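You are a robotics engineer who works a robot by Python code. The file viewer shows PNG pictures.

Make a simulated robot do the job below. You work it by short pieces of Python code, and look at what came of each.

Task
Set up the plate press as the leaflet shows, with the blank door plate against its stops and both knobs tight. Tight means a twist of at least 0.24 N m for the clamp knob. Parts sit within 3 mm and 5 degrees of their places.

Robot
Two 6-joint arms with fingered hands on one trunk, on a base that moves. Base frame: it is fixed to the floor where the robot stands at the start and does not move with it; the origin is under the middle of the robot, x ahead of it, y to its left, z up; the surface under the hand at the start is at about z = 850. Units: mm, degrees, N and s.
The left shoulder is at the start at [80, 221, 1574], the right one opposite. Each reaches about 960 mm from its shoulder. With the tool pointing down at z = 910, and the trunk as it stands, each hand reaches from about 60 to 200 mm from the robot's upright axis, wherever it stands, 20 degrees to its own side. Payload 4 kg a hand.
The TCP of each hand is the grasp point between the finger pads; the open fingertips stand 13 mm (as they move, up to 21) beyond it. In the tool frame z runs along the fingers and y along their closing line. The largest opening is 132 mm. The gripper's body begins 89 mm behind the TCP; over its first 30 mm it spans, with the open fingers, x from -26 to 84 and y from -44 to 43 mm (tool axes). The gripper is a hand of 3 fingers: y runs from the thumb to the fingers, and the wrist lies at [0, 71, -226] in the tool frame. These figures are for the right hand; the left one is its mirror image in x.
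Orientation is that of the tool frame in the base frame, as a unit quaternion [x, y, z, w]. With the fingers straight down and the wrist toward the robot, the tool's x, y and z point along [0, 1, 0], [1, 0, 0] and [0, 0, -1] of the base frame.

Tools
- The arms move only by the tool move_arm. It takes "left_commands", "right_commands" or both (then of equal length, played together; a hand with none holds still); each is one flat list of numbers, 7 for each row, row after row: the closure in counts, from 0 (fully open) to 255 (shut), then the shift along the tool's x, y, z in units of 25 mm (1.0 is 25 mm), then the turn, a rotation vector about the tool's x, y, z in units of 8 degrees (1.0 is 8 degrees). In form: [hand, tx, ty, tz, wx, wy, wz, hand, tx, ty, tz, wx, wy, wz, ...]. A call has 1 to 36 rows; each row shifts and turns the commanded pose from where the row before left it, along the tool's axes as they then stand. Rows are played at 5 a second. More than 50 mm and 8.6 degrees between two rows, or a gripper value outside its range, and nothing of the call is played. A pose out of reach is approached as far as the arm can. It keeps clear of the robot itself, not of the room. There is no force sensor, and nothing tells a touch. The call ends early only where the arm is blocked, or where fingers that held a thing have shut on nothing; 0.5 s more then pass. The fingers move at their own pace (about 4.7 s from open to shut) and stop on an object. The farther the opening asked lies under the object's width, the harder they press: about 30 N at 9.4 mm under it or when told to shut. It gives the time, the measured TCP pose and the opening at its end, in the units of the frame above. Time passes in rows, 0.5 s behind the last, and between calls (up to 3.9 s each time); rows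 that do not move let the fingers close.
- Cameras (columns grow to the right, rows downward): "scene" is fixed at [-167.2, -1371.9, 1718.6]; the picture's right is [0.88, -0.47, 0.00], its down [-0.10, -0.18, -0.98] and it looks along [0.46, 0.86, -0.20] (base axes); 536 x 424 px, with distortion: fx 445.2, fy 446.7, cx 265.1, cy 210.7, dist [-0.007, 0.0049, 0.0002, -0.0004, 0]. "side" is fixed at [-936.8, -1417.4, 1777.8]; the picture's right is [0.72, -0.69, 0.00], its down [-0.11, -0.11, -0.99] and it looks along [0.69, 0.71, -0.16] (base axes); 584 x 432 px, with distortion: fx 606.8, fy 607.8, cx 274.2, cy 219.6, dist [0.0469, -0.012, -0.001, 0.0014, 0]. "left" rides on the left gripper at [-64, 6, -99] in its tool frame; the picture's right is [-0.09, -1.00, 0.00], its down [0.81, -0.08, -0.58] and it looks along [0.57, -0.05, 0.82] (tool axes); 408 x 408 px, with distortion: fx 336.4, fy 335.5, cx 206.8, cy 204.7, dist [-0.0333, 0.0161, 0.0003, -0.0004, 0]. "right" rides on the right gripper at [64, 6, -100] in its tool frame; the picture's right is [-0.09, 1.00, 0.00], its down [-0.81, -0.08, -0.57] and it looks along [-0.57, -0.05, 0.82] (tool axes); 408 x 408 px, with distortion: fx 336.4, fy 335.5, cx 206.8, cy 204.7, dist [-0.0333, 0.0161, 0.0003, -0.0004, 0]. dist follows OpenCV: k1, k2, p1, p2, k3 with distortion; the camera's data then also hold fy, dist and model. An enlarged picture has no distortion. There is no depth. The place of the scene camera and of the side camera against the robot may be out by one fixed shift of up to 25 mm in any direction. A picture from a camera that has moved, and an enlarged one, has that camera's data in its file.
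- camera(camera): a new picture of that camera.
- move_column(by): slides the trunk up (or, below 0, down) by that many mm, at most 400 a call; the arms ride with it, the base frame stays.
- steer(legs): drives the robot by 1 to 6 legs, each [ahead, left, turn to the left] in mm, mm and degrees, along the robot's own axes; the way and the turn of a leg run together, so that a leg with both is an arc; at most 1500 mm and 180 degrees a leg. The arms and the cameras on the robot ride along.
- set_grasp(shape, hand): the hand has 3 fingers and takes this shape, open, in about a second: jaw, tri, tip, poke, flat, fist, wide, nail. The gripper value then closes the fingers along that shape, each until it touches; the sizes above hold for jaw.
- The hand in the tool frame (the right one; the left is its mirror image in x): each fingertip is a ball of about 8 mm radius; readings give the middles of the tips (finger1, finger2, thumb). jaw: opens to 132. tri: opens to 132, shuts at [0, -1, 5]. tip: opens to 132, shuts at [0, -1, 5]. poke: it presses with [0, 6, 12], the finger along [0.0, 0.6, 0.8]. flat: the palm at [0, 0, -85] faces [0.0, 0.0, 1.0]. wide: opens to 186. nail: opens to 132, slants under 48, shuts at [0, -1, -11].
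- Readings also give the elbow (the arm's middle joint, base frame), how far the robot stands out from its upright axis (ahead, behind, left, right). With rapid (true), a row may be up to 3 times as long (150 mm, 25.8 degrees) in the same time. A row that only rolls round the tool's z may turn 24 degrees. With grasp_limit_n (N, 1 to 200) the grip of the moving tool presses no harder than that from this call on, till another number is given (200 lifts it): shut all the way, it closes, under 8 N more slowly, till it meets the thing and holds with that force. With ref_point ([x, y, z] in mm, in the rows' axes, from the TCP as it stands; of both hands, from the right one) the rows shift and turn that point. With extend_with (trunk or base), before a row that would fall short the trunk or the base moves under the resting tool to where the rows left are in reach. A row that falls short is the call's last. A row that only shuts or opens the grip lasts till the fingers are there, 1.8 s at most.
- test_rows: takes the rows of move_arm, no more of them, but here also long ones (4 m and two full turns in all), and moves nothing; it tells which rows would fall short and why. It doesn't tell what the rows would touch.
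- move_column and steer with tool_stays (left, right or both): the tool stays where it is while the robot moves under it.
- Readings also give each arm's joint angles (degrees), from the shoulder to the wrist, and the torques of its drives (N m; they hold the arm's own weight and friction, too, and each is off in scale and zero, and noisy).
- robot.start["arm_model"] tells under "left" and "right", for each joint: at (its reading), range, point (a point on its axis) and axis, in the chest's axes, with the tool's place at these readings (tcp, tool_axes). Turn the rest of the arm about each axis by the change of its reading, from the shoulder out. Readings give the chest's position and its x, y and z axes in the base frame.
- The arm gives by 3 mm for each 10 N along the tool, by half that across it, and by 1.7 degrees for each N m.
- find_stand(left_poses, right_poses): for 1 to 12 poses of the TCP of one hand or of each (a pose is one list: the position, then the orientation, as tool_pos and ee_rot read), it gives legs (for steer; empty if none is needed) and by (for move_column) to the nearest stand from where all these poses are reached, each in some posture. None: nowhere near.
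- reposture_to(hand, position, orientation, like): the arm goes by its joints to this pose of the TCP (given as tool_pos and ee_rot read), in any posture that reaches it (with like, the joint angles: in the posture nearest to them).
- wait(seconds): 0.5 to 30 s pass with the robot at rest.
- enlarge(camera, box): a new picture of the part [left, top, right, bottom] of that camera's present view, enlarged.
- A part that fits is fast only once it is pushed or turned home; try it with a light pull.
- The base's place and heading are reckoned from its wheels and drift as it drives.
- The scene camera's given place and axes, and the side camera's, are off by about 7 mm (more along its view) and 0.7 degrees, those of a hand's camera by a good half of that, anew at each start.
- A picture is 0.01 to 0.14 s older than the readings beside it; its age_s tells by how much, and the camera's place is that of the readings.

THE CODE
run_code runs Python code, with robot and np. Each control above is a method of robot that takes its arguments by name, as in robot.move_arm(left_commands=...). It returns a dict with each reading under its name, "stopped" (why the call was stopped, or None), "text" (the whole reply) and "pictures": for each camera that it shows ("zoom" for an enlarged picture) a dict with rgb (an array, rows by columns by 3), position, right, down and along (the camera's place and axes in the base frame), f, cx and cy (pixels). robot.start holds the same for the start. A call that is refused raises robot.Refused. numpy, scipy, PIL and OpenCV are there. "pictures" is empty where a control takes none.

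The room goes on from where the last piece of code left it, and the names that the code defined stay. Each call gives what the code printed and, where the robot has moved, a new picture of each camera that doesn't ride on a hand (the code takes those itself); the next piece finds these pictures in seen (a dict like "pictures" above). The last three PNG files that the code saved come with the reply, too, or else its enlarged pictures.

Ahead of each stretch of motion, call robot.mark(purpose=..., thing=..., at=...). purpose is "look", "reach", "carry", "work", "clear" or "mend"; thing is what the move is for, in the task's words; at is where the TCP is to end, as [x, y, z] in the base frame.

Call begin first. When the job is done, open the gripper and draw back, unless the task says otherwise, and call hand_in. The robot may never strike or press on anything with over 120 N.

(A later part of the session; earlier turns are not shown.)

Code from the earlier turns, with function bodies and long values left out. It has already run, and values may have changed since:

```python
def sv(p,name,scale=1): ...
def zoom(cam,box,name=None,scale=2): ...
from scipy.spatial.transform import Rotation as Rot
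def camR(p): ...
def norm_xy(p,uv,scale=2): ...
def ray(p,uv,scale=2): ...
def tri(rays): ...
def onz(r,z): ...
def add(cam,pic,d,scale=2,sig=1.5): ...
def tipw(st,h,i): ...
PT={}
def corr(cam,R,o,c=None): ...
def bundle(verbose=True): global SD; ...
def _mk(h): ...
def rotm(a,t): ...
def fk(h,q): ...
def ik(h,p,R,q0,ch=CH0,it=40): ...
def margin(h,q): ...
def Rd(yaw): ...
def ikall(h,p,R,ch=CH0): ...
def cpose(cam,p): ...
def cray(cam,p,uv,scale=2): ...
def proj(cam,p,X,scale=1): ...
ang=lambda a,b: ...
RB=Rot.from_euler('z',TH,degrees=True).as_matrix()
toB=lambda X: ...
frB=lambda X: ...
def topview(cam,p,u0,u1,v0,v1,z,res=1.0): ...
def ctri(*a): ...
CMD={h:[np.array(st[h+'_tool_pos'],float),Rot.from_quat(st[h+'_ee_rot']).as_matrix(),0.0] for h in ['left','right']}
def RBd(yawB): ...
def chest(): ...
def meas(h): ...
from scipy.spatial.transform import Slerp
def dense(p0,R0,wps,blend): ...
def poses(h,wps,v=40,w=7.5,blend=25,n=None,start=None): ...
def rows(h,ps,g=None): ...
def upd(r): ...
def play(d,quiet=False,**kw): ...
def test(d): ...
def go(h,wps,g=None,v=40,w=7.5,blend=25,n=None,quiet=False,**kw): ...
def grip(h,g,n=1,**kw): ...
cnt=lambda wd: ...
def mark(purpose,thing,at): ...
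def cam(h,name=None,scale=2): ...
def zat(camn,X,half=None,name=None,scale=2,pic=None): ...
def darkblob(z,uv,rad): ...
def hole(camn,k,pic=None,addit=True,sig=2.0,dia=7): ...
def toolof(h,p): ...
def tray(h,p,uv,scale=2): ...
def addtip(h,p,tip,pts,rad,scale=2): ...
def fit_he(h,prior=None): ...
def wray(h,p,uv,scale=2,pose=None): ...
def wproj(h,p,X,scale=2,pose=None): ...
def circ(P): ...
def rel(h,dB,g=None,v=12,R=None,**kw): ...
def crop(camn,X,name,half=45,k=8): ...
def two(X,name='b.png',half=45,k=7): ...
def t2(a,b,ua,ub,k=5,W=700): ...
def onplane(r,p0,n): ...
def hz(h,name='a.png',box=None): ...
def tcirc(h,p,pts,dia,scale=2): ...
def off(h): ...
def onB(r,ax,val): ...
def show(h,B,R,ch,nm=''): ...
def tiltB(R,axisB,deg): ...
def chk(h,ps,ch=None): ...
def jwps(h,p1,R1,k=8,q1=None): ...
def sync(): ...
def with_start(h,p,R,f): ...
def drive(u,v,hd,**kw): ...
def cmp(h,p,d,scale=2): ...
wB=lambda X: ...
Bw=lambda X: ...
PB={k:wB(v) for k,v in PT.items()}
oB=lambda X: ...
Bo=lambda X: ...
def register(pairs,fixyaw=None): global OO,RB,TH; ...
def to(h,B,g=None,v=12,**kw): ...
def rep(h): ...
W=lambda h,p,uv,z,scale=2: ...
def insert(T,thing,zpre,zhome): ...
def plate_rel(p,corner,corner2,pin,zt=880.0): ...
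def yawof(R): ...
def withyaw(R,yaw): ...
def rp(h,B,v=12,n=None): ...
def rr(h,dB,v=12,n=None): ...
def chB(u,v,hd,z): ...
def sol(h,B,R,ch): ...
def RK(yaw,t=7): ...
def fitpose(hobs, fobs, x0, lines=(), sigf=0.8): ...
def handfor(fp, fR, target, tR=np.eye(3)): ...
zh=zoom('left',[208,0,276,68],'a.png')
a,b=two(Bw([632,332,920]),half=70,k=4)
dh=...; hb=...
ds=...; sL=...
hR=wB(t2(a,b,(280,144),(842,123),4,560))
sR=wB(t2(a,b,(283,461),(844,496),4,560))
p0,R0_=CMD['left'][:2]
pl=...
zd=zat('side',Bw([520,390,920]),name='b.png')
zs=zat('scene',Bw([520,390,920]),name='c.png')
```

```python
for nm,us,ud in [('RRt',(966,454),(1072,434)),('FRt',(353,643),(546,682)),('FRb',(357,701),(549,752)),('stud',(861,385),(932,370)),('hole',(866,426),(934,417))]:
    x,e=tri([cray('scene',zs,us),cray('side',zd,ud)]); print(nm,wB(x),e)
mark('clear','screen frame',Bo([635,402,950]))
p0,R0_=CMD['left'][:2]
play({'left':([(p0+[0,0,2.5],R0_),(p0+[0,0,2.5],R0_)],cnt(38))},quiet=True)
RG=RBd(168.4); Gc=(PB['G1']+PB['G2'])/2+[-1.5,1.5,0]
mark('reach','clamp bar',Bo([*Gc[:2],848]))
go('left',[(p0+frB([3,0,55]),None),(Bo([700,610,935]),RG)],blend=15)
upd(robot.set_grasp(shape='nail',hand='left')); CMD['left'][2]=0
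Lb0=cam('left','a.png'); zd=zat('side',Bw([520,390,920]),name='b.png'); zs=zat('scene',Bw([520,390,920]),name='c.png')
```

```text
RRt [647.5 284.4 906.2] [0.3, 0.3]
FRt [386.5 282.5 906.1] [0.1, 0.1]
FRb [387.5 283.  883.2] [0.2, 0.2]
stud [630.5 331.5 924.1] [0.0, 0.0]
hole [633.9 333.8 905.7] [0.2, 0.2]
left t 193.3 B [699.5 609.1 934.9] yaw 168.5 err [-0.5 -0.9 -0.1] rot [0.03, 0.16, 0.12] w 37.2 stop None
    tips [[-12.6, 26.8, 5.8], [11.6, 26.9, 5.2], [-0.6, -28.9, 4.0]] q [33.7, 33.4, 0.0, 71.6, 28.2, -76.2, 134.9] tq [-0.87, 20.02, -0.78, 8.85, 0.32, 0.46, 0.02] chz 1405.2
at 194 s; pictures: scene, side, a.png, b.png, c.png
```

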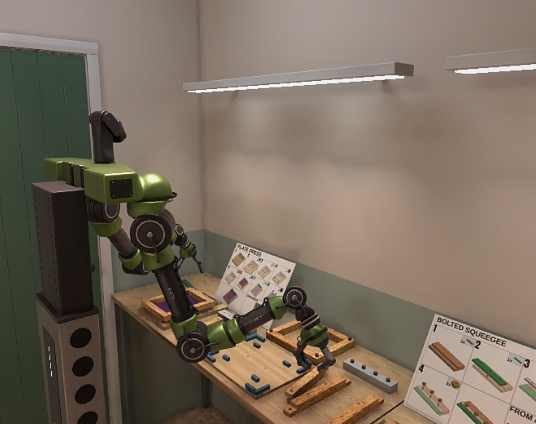

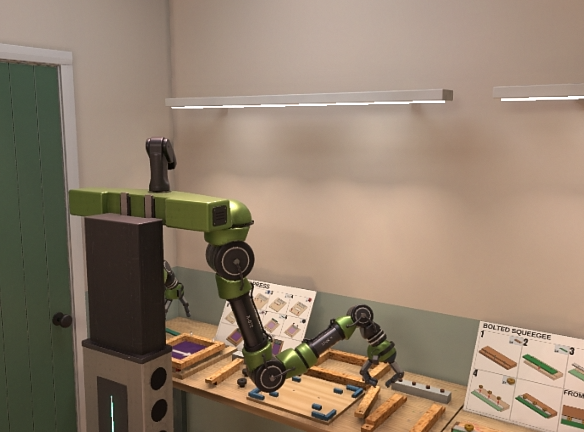

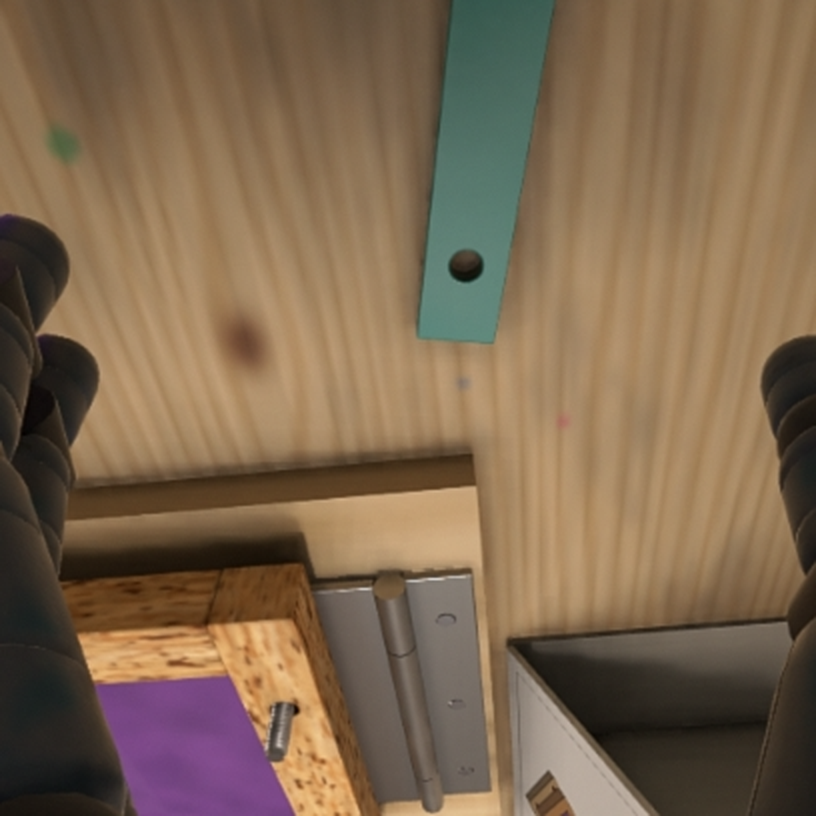

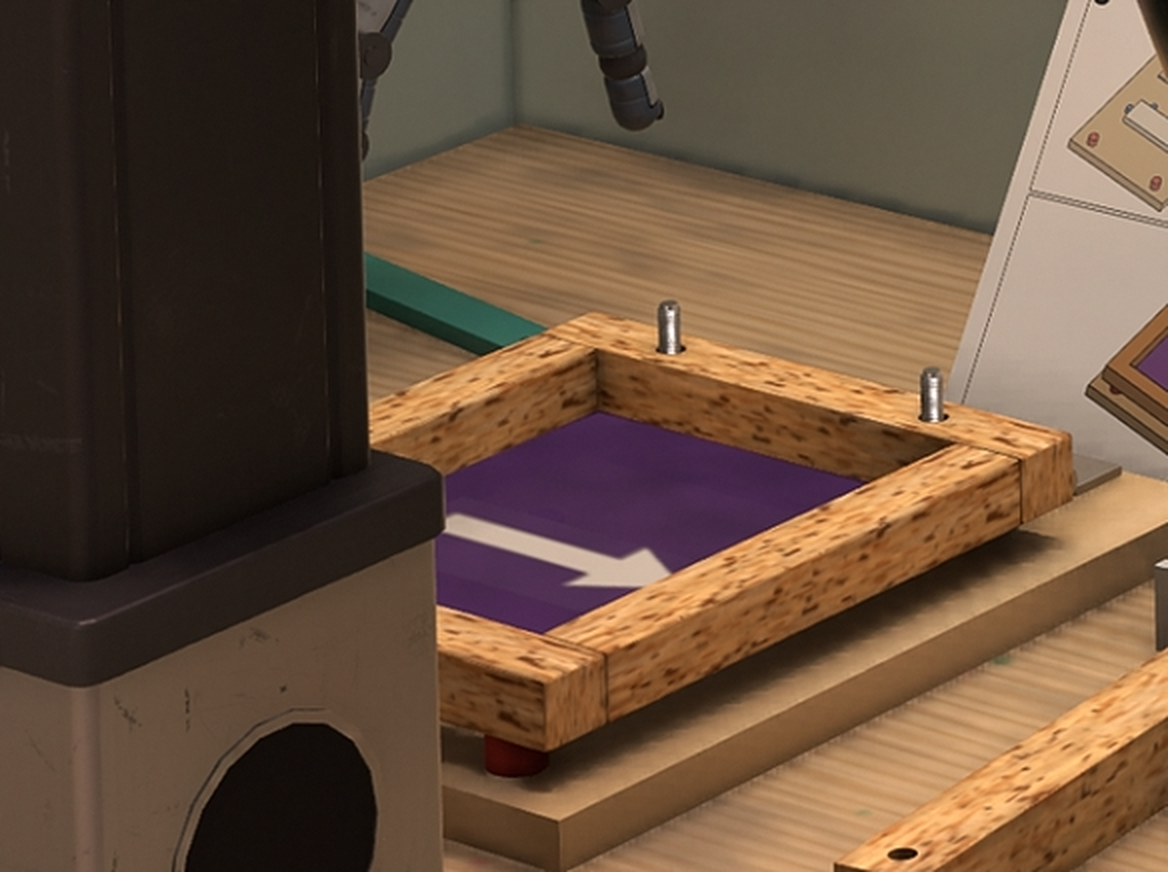

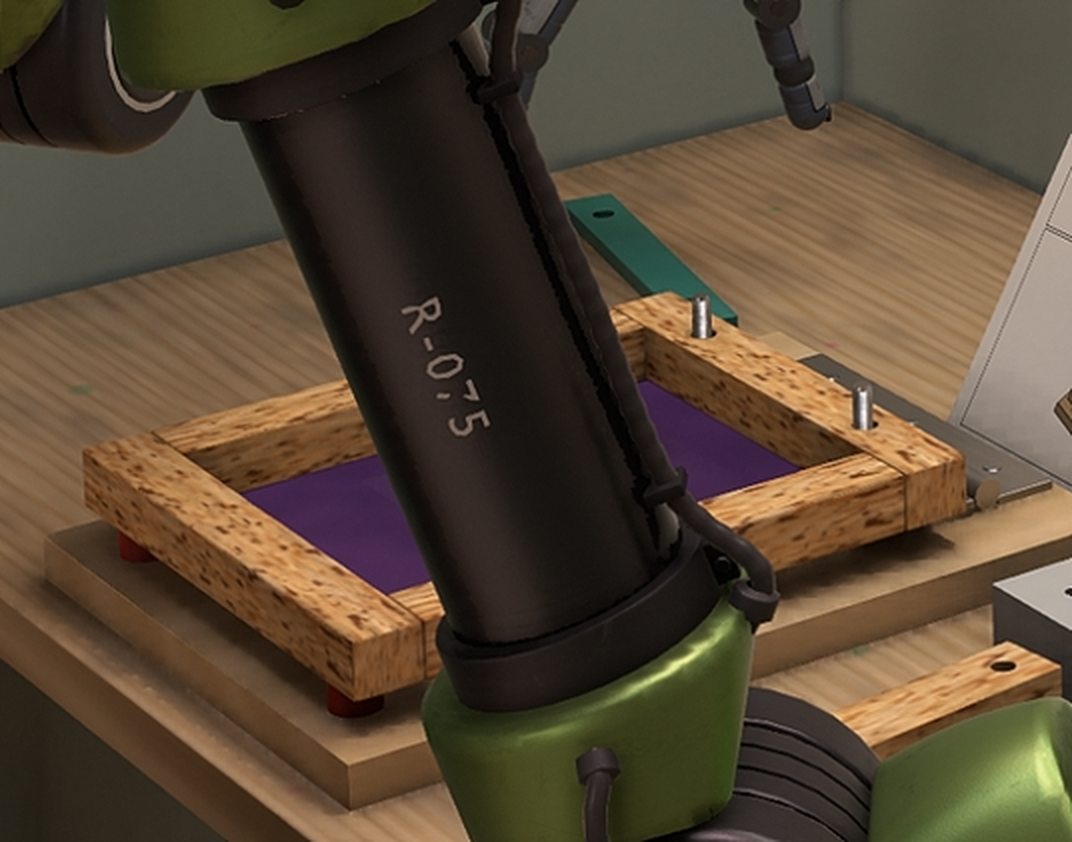

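```python
G2=oB(W('left',Lb0,(465,266),858.7)); E=[oB(W('left',Lb0,uv,858.7)) for uv in [(452,2),(417,336),(555,2),(494,343)]]; print(G2,E)
ax=(E[0]+E[2]-E[1]-E[3]); ax/=np.linalg.norm(ax); gy=np.degrees(np.arctan2(-ax[0],ax[1])); print(gy,np.linalg.norm(E[1]-E[3]))
RG=RBd(180+gy); Gc=G2+ax*64; print(Gc)
go('left',[(Bo([Gc[0]+0.5,Gc[1],872]),RG)],cnt(32),v=18)
Lb1=cam('left','a.png')
```

```text
[708.6 594.7 858.7] [array([710. , 660. , 858.7]), array([692.6, 573.7, 858.7]), array([733.6, 657.4, 858.7]), array([715.7, 568.6, 858.7])]
-11.391425839491475 23.63134435696496
[721.2 657.5 858.7]
left t 196.7 B [722.4 656.3 871.7] yaw 168.5 err [ 0.7 -1.2 -0.3] rot [0.03, 0.16, -0.09] w 31.6 stop None
    tips [[-11.7, 23.7, -11.5], [12.0, 24.4, -10.8], [0.1, -25.1, -11.5]] q [36.1, 43.2, 0.0, 43.4, 32.8, -61.5, 122.7] tq [-2.18, 21.36, -0.97, 8.48, 0.24, 0.38, 0.19] chz 1405.2
at 197 s; pictures: scene, side, a.png
```

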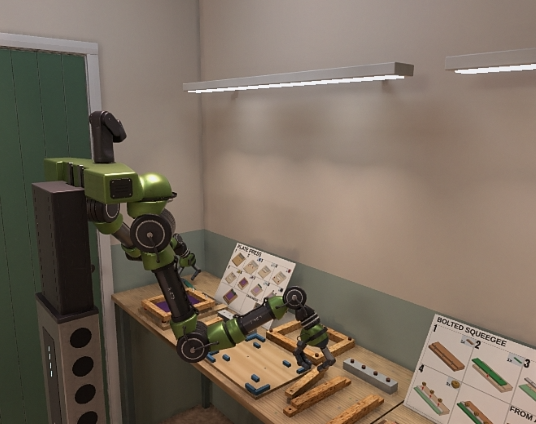

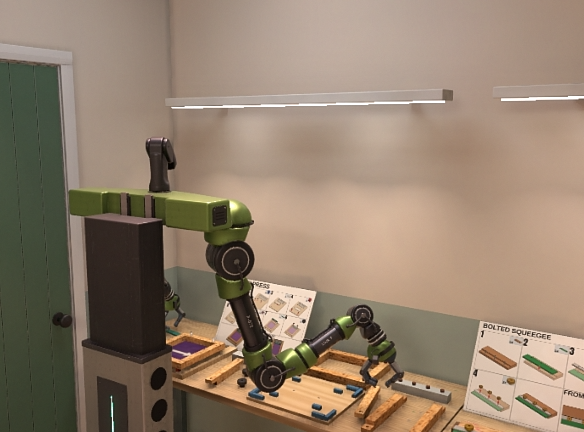

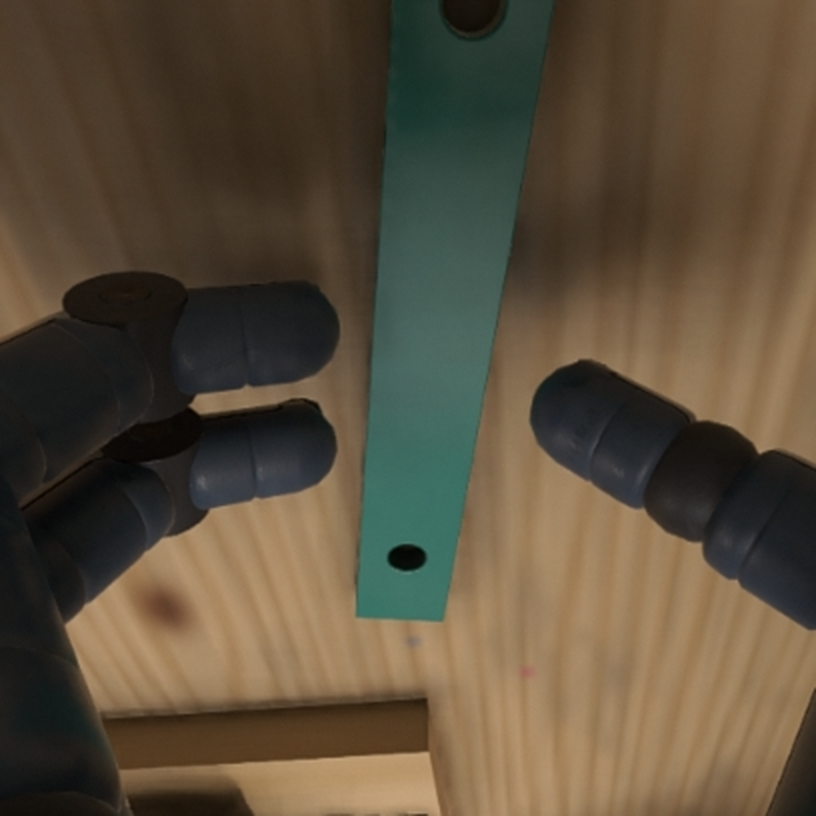

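```python
pt,Rt=meas('left')
for zz in (857.7,858.7):
    H=[Rt.T@(W('left',Lb1,uv,zz)-pt) for uv in [(473,4),(407,558)]]; print(H,np.linalg.norm(H[0]-H[1]))
g=oB(pt+Rt@np.array([0,(H[0][1]+H[1][1])/2+0.2,0]))
to('left',[g[0],g[1],846.8],cnt(29),v=12)
grip('left',255,1,grasp_limit_n=7)
cam('left','c.png')
mark('carry','clamp bar',Bo([632,396,904]))
rel('left',[0,0,16],v=5)
Lb2=cam('left','a.png'); two(Bw(oB(meas('left')[0])),half=110,k=3);
```

```text
[array([-55.6,  -0.1,  14. ]), array([65.7, -0.5, 14. ])] 121.32303593227037
[array([-55.7,  -0. ,  13. ]), array([64.6, -0.4, 13. ])] 120.2810519527535
left t 198.0 B [722.2 657.4 848.7] yaw 168.5 err [ 0.5 -0.   1.6] rot [0.1, 0.06, -0.09] w 28.3 stop None
    tips [[-12.2, 21.7, -11.7], [11.7, 22.1, -10.2], [0.3, -23.7, -11.4]] q [36.1, 45.3, 0.0, 35.6, 34.8, -56.7, 119.0] tq [-1.74, 21.69, -0.5, 7.86, 0.47, 0.27, 0.04] chz 1405.2
left t 199.1 B [723.1 655.9 848.1] yaw 168.5 err [ 1.4 -1.6  1. ] rot [0.1, 0.06, -0.09] w 20.5 stop None
    tips [[-12.3, 17.6, -11.0], [11.9, 17.9, -11.0], [0.1, -17.7, -13.1]] q [36.1, 45.2, 0.0, 35.6, 34.8, -56.7, 119.0] tq [-1.11, 21.11, -0.76, 8.05, 0.18, 0.03, 0.19] chz 1405.2
left t 200.5 B [723.  656.9 861.6] yaw 168.5 err [ 1.2 -0.5 -1.5] rot [0.1, 0.06, -0.09] w 17.4 stop None
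    tips [[-12.3, 16.5, -12.3], [12.0, 16.4, -11.3], [0.4, -16.0, -12.9]] q [36.1, 43.7, 0.0, 41.0, 33.4, -59.9, 121.6] tq [-1.83, 22.5, -1.25, 8.77, 0.31, 0.29, 0.08] chz 1405.2
at 200 s; pictures: scene, side, c.png, a.png, b.png
```

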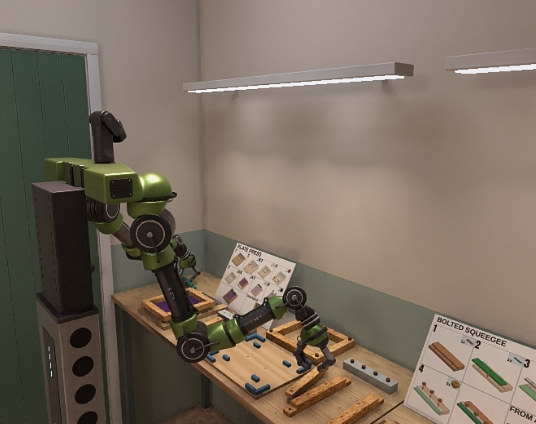

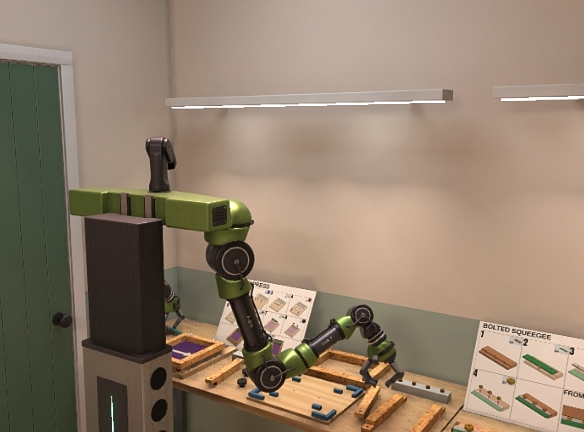

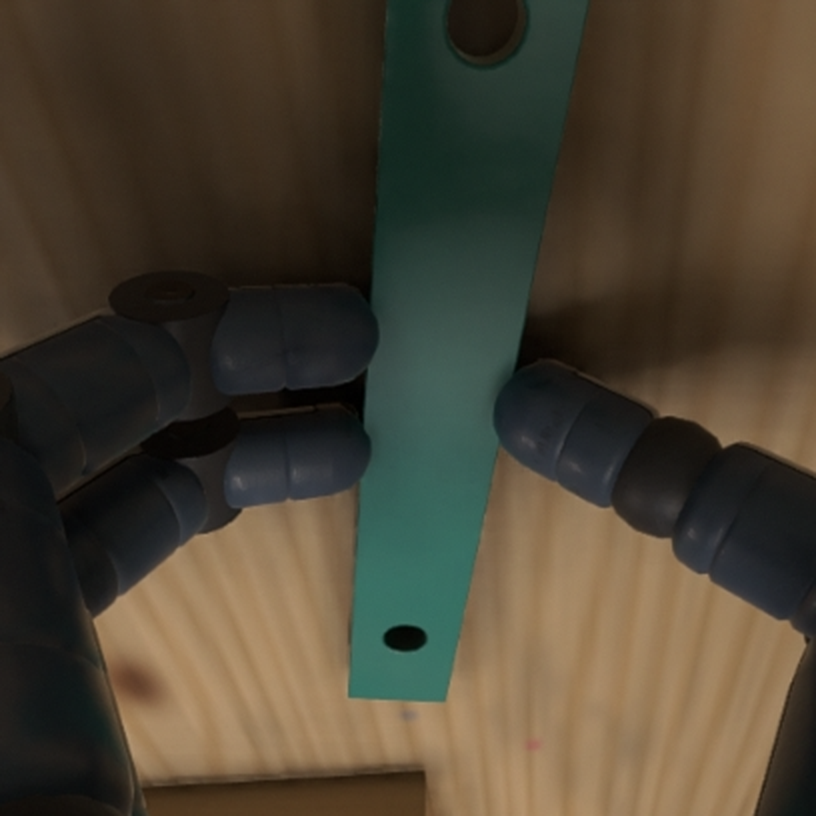

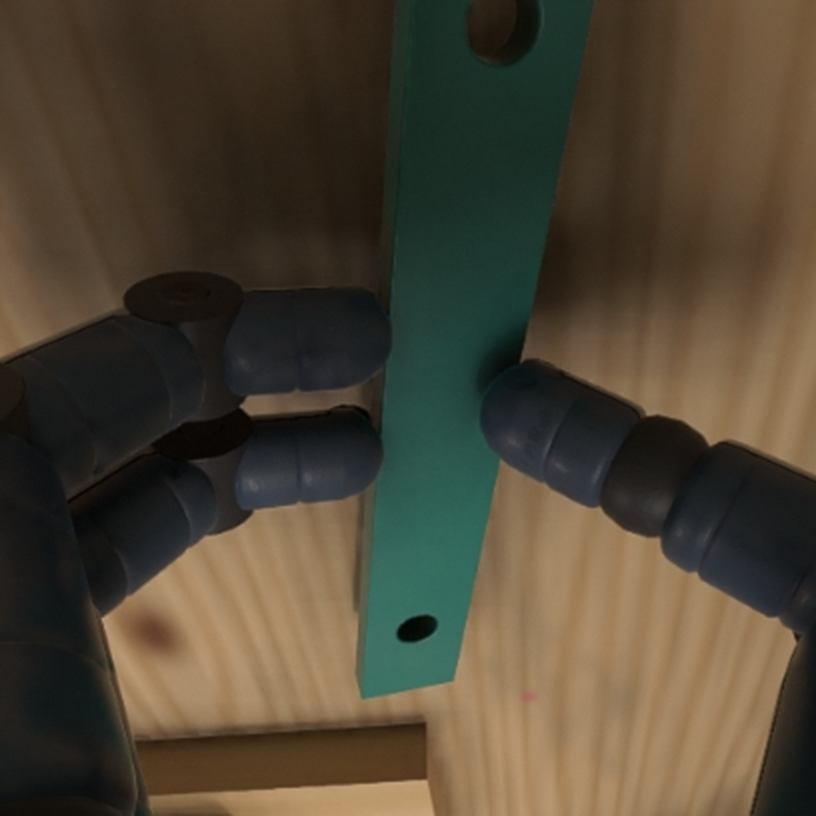

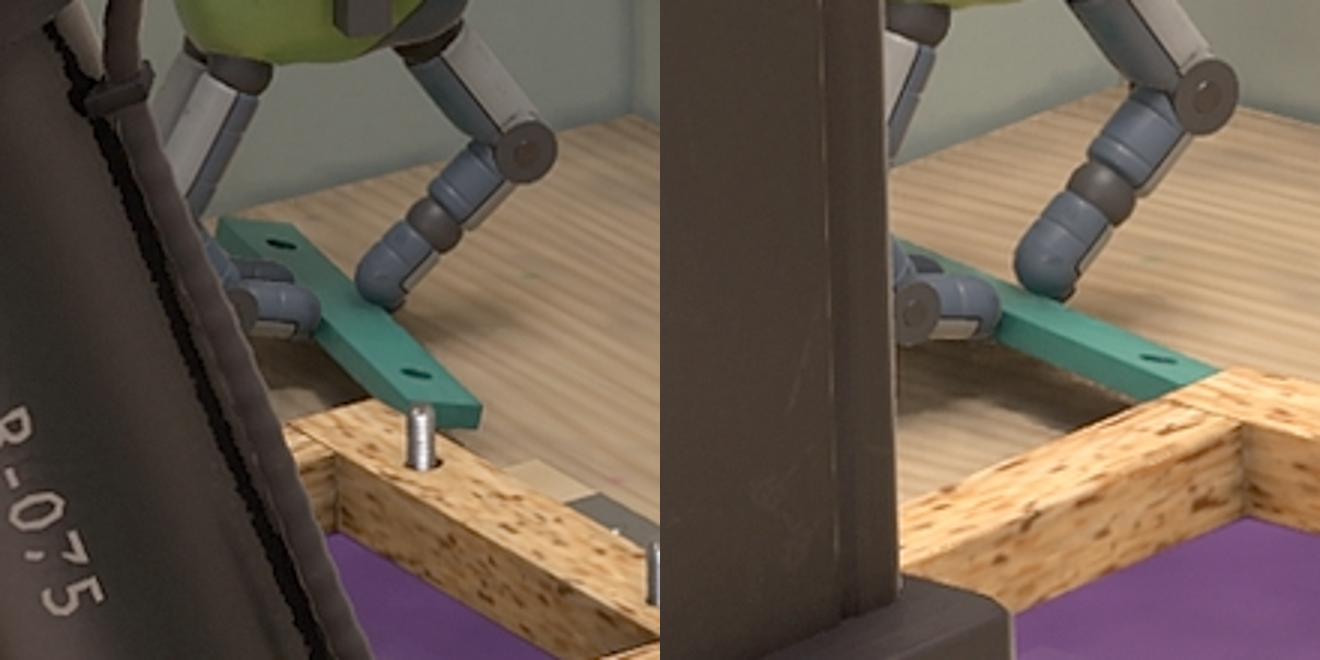

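```python
upd(robot.wait(seconds=1.5)); rep('left')
Lb3=cam('left','a.png'); ze=zoom('left',[170,290,238,358],'c.png'); a,b=two(Bw(oB(meas('left')[0])+[8,0,5]),half=45,k=7);
```

```text
left t 202.0 B [722.8 656.9 861.4] yaw 168.5 err [ 1.1 -0.6 -1.7] rot [0.1, 0.06, -0.09] w 17.4 stop None
    tips [[-11.6, 15.2, -11.6], [11.7, 16.3, -11.3], [0.4, -16.0, -12.9]] q [36.1, 43.7, 0.0, 41.0, 33.4, -59.9, 121.6] tq [-1.44, 23.03, -1.04, 8.51, 0.35, 0.24, 0.08] chz 1405.2
at 202 s; pictures: scene, side, a.png, c.png, b.png
```

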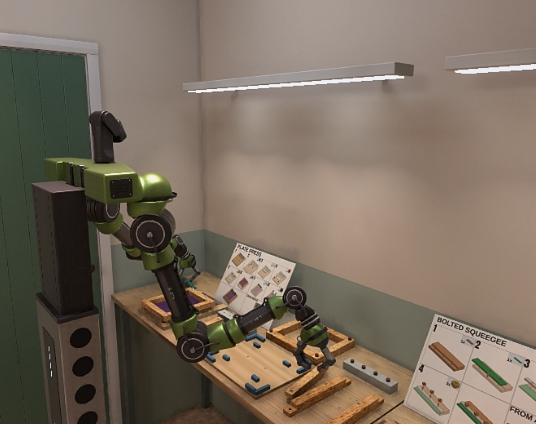

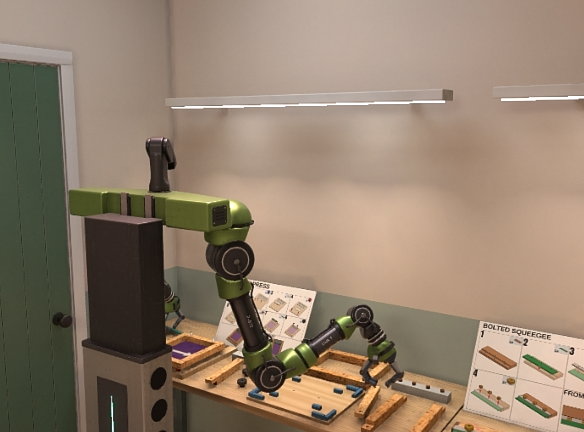

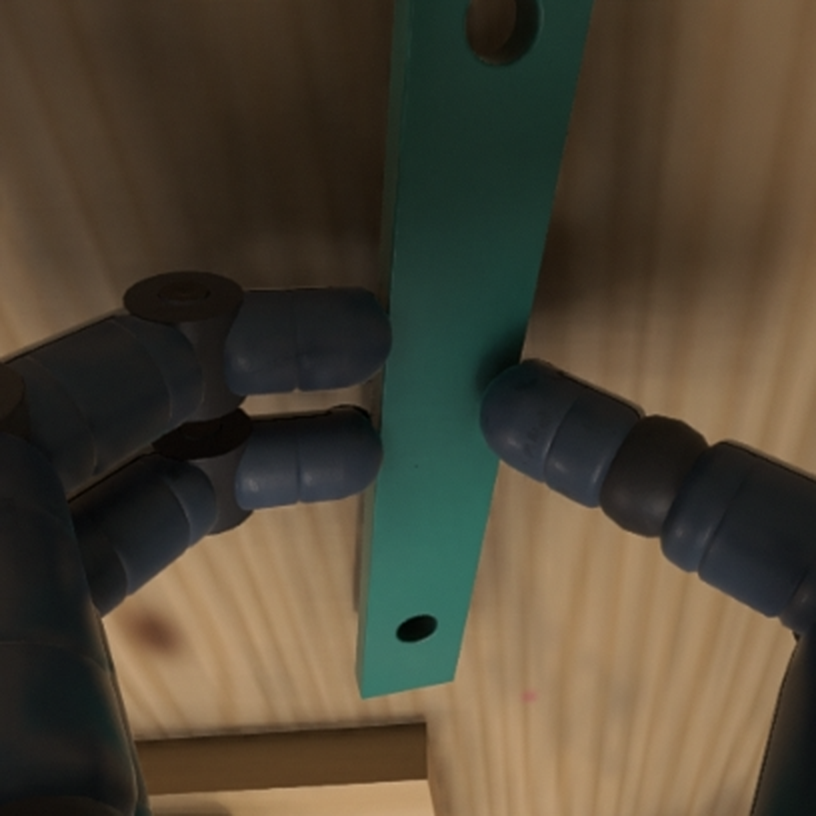

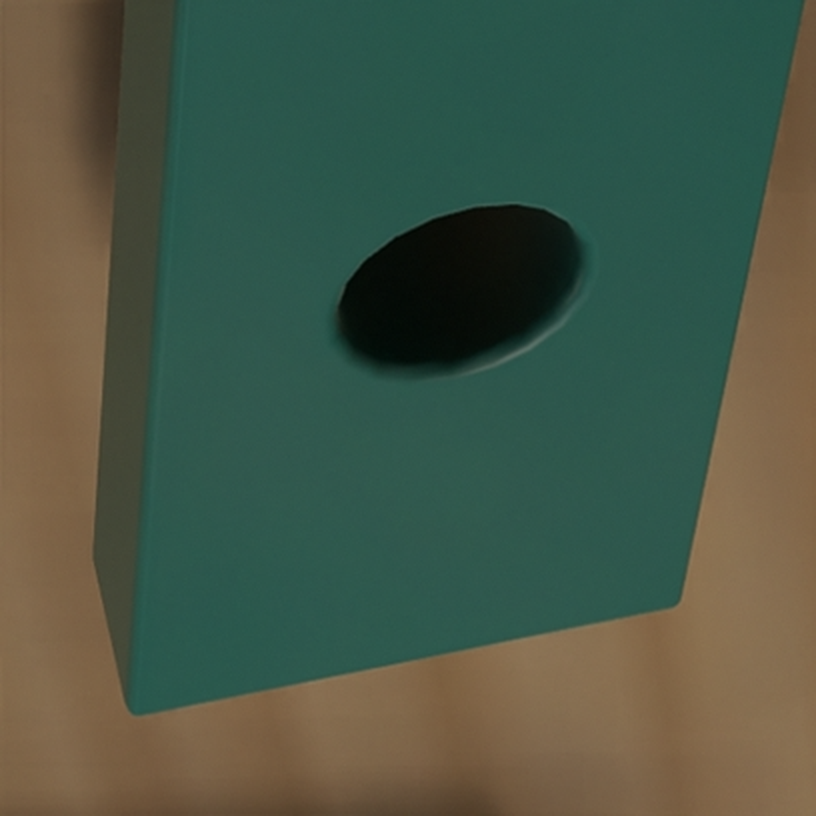

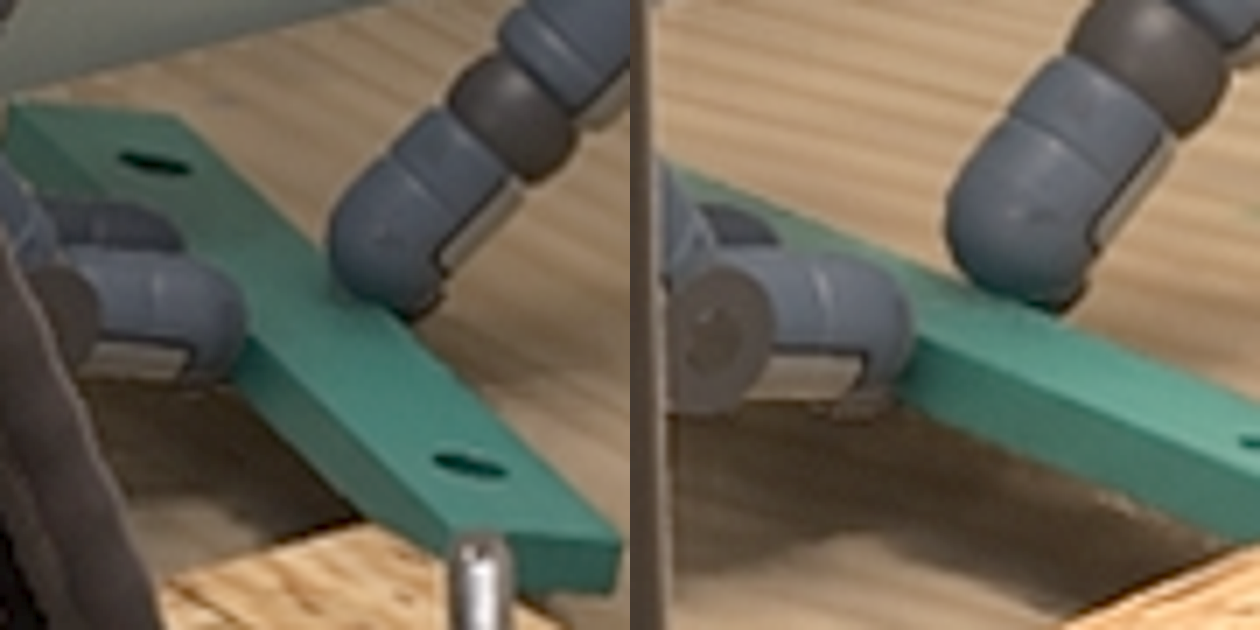

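```python
bp,bR=fitpose([(Lb3,(505,20),(0,60,0)),(ze,(463,292),(0,-60,0)),(ze,(132,718),(-11.85,-84,0)),(ze,(682,604),(11.85,-84,0))],[],[723,652,868],
 lines=[(Lb3,(412,2),(-11.85,0,0),(0,1,0)),(Lb3,(594,2),(11.85,0,0),(0,1,0)),(Lb3,(396,2),(-11.85,0,-7.7),(0,1,0)),(ze,(94,555),(-11.85,0,-7.7),(0,1,0))])
pt,Rt=meas('left'); BAR=(Rt.T@(Bo(bp)-pt),Rt.T@RB@bR); print(BAR[0])
p1,R1=handfor(bp,bR,[631.3,393,922.6+8+12]); p1=p1-off('left'); print(oB(p1))
wl=[(CMD['left'][0]+frB([-15,-10,80]),Slerp([0,1],Rot.from_matrix([CMD['left'][1],R1]))(0.6).as_matrix()),(p1,R1)]
pl=poses('left',wl,v=25,w=4,blend=25); chk('left',pl)
for p,R in pl[:9]: print(oB(p+R@(BAR[0]+BAR[1]@[12,-84,-8])),end=' ')
r=test({'left':(pl,None)})
if 'every row' in r['text']:
    play({'left':(pl,None)})
    Lb4=cam('left','a.png'); zh=zoom('left',[218,0,286,68],'c.png'); a,b=two(Bw([632,385,930]),half=100,k=3)
```

```text
pose [724.5 652.1 869.3] rot [1.13, 15.3, -11.18] camshift [ 0. -0.  0.] max res 0.4
[ 4.3 -2.6 -7.9]
[630.9 397.4 934.3]
left [43, 44, 41, 37, 34, 31, 29, 26, 24, 21, 18, 16, 12, 10, 8] [ 15.   1. 113.  14. -60. 164.]
[715.9 566.8 872.9] [714.6 563.7 897.1] [713.1 560.5 921.6] [708.8 546.5 939.4] [702.6 523.4 940.8] [696.1 499.7 940.1] [689.6 476.  939.5] [683.4 453.6 938.8] [676.8 429.9 938.1] every row is in reach
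left fingertips at the last pose, as now bent (base frame): [[514.0, 527.0, 941.0], [519.0, 503.0, 941.0], [546.0, 521.0, 952.0]]
left t 206.1 B [630.5 394.9 935.8] yaw 179.8 err [-0.4 -2.5  1.5] rot [-0.32, 0.18, -0.08] w 16.1 stop None
    tips [[-11.6, 15.2, -11.6], [12.5, 15.6, -10.5], [0.4, -16.0, -12.9]] q [14.9, 0.0, 0.0, 114.2, 14.3, -60.6, 163.9] tq [-0.82, 9.44, -0.68, 8.87, 0.25, 0.85, 0.04] chz 1404.9
at 206 s; pictures: scene, side, a.png, c.png, b.png
```

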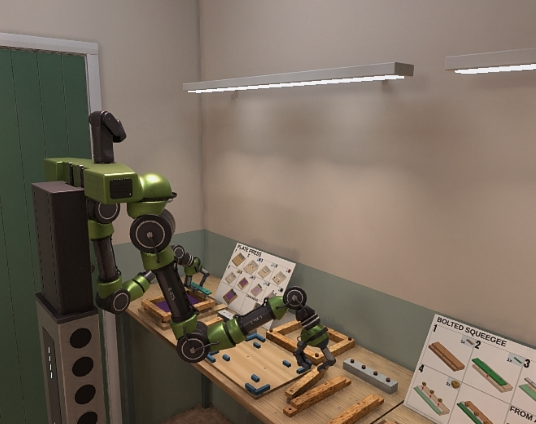

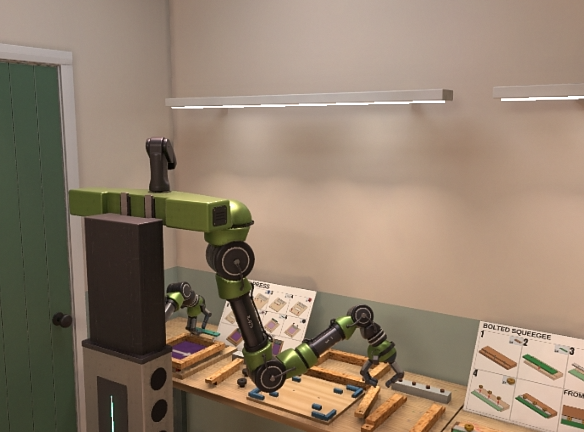

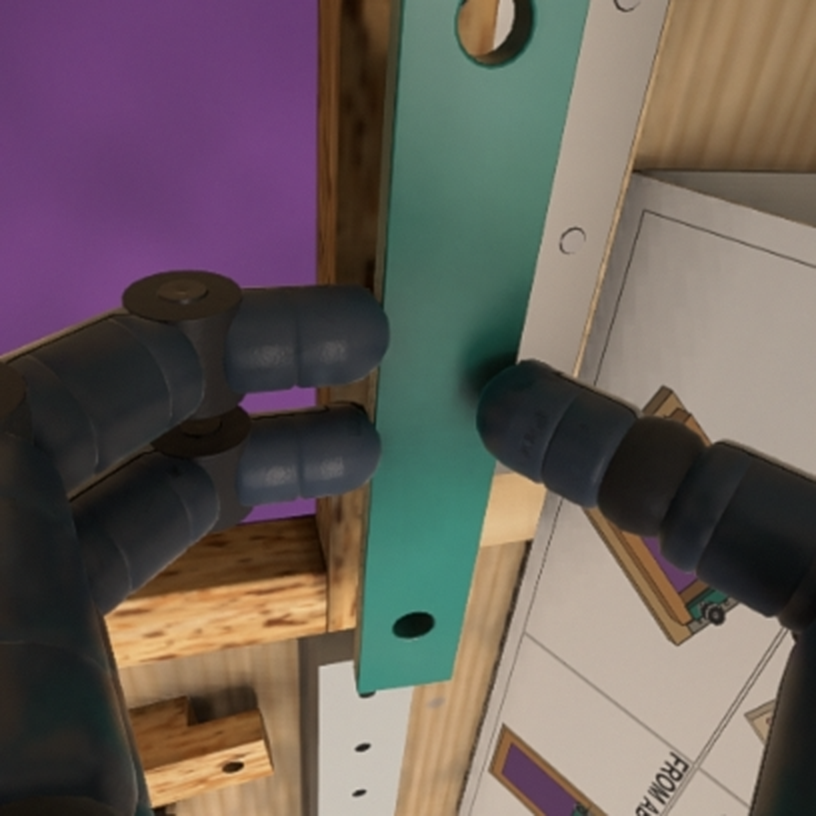

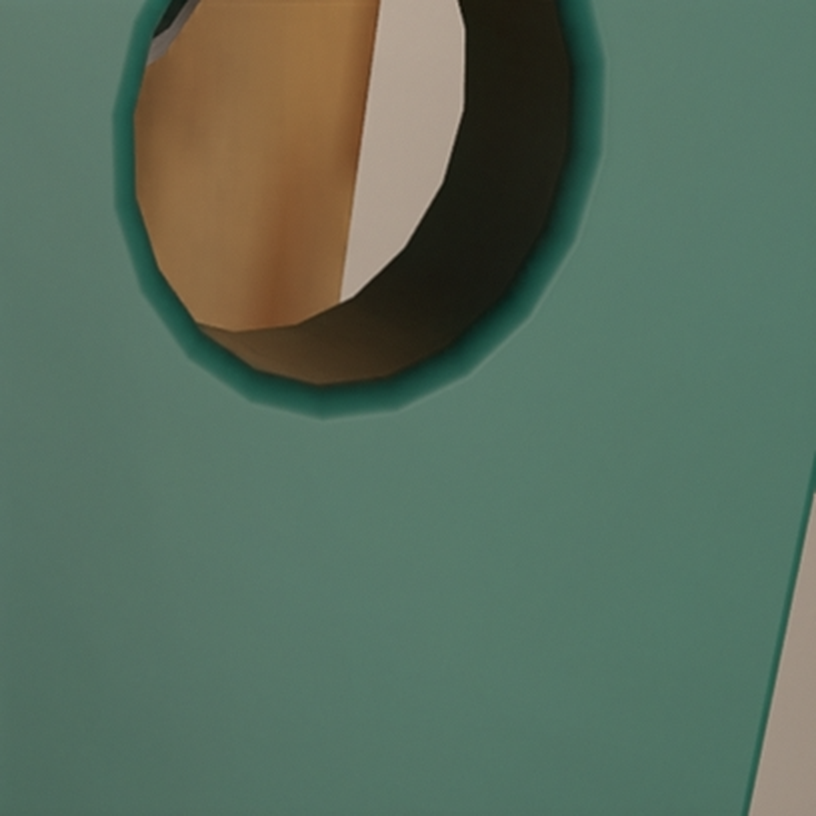

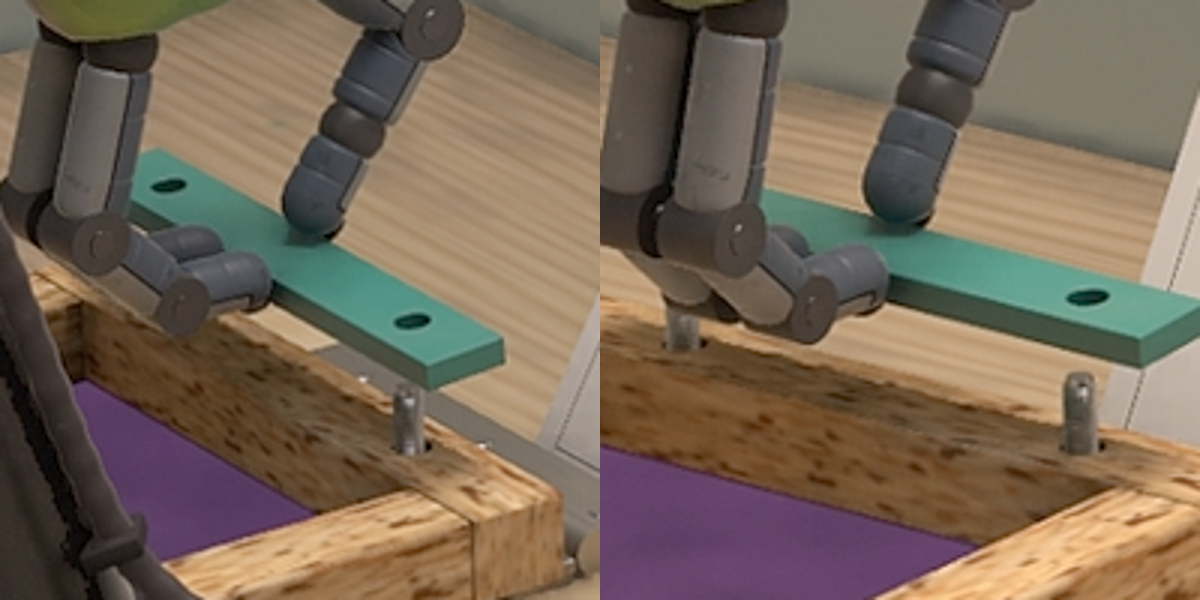

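```python
bp,bR=fitpose([(Lb4,(496,21),(0,60,0)),(Lb4,(413,625),(0,-60,0)),(Lb4,(359,691),(-11.85,-84,0)),(Lb4,(451,680),(11.85,-84,0))],[],[631,391,943],
 lines=[(Lb4,(402,2),(-11.85,0,0),(0,1,0)),(Lb4,(588,2),(11.85,0,0),(0,1,0)),(Lb4,(393,2),(-11.85,0,-7.7),(0,1,0))])
print('holes',bp+bR@[0,60,0],bp+bR@[0,-60,0])
hR=wB(t2(a,b,(412,321),(1089,297),3,600)); sR=wB(t2(a,b,(407,389),(1078,377),3,600)); print(hR,sR)
print('hole L',wB(onz(cray('scene',a,(169,186),3),(bp+bR@[0,60,0])[2])))
print('frame rear edge',[oB(W('left',zh,uv,906)) for uv in [(378,2),(341,295)]],'inner',[oB(W('left',Lb4,uv,906)) for uv in [(340,2),(329,575)]],'right',[oB(W('left',Lb4,uv,906)) for uv in [(120,666),(330,632)]])
print('stud edge',[oB(W('left',zh,uv,921.6)) for uv in [(150,66),(170,45),(198,3)]])
```

```text
pose [630.4 390.2 942.6] rot [-0.28, -4.89, 0.05] camshift [ 0. -0.  0.] max res 0.8
holes [630.3 450.2 942.3] [630.4 330.2 942.9]
[630.2 328.1 943.5] [631.  332.4 923.4]
hole L [633.2 453.  942.3]
frame rear edge [array([645.1, 450.4, 906. ]), array([645.3, 442.7, 906. ])] inner [array([617.3, 448.2, 906. ]), array([617.6, 307.8, 906. ])] right [array([558.1, 282.1, 906. ]), array([618.3, 281.4, 906. ])]
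stud edge [array([632.9, 449.5, 921.6]), array([633.3, 450. , 921.6]), array([634. , 450.9, 921.6])]
at 206 s; pictures: none, as the robot has not moved
```

```python
tR=Rot.from_rotvec(np.radians([0,0,-0.25])).as_matrix()
p1,R1=handfor(bp,bR,[bp[0]-0.2,bp[1]+2.6,933.5],tR)
go('left',[(p1,R1)],v=5,w=2.5)
Lb4=cam('left','a.png'); zh=zoom('left',[218,0,286,68],'c.png'); a,b=two(Bw([632,385,930]),half=100,k=3)
```

```text
left t 207.3 B [629.7 399.5 925.4] yaw 179.1 err [-0.4 -0.5  0.1] rot [0.3, 0.12, -0.28] w 16.1 stop None
    tips [[-11.6, 15.2, -11.6], [12.5, 15.6, -10.5], [0.4, -16.0, -12.9]] q [14.6, 2.4, 0.0, 111.6, 12.5, -64.9, 164.0] tq [-1.41, 11.14, -0.87, 8.9, 0.21, 0.72, 0.08] chz 1404.9
at 207 s; pictures: scene, side, a.png, c.png, b.png
```

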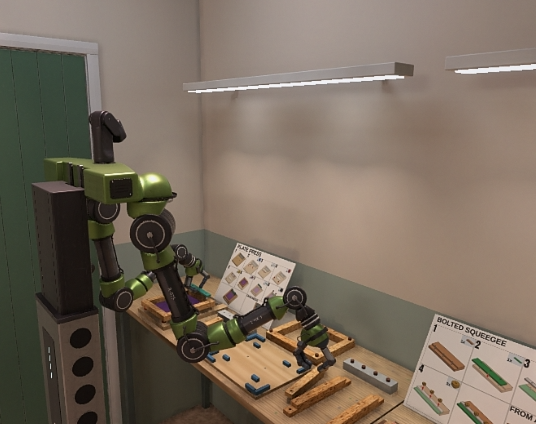

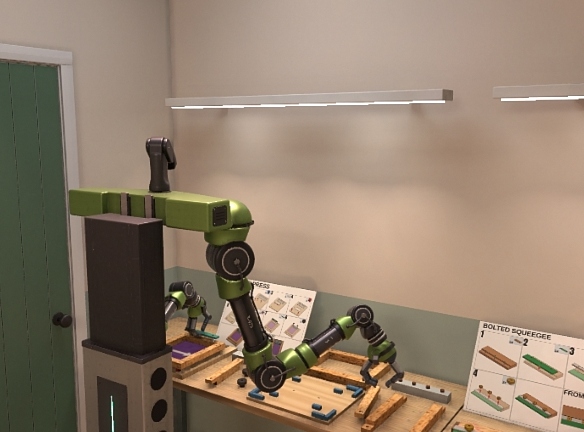

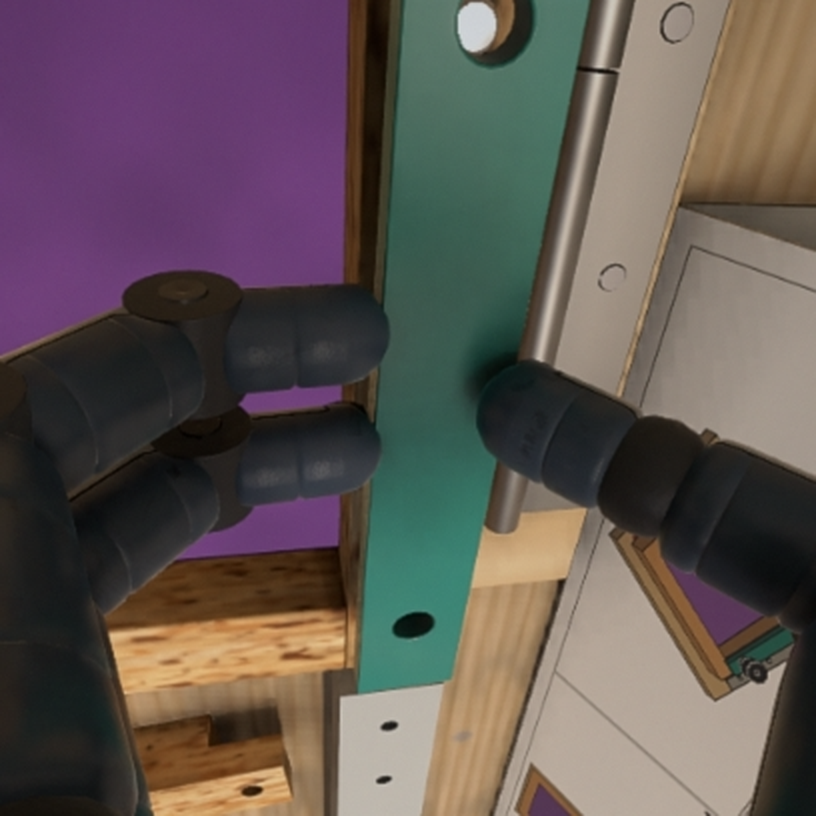

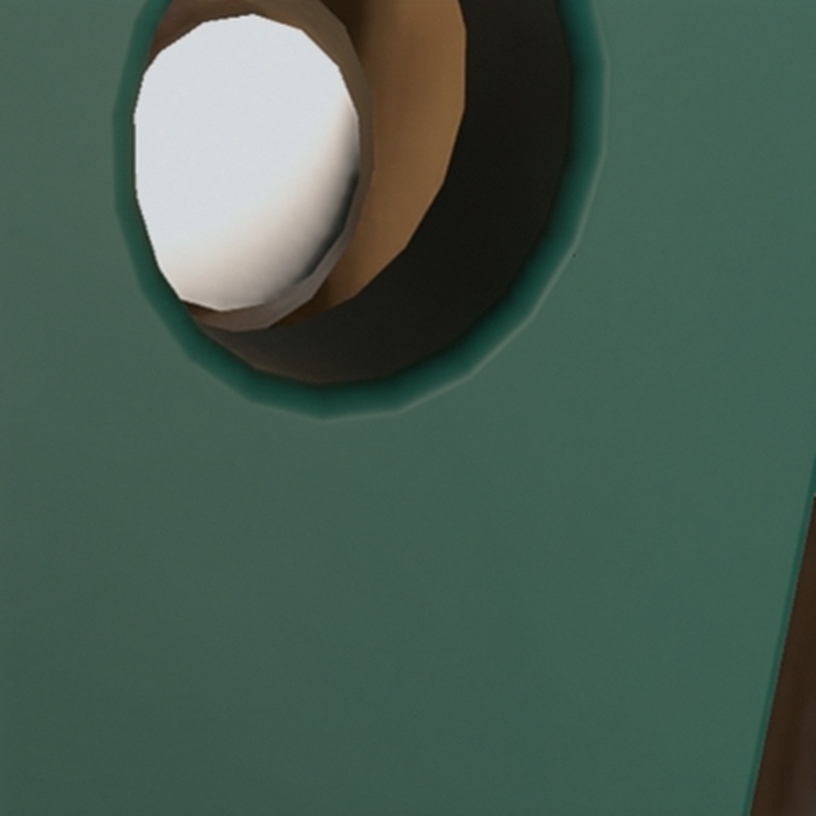

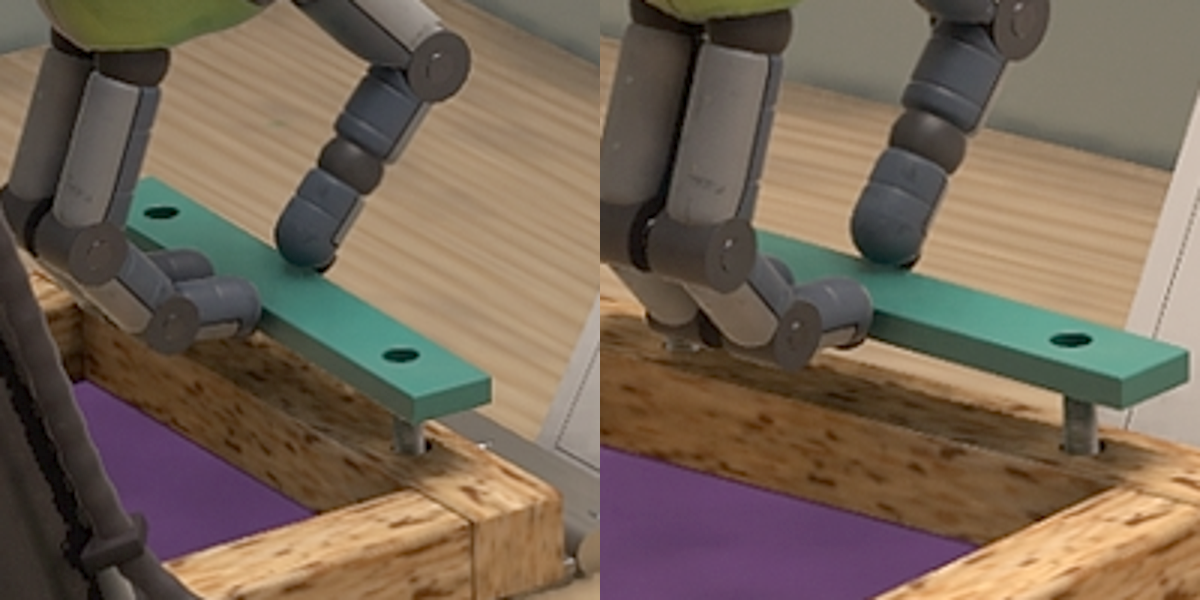

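```python
rep('left')
a,b=two((PT['SLt']+PT['SRt'])/2,'ab.png',100,6) if False else (None,None)
hz('left','zh.png')
cam('left','a.png')
```

```text
left t 207.3 B [629.7 399.5 925.4] yaw 179.1 err [-0.4 -0.5  0.1] rot [0.3, 0.12, -0.28] w 16.1 stop None
    tips [[-11.6, 15.2, -11.6], [12.5, 15.6, -10.5], [0.4, -16.0, -12.9]] q [14.6, 2.4, 0.0, 111.6, 12.5, -64.9, 164.0] tq [-1.41, 11.14, -0.87, 8.9, 0.21, 0.72, 0.08] chz 1404.9
at 207 s; pictures: zh.png, a.png
```

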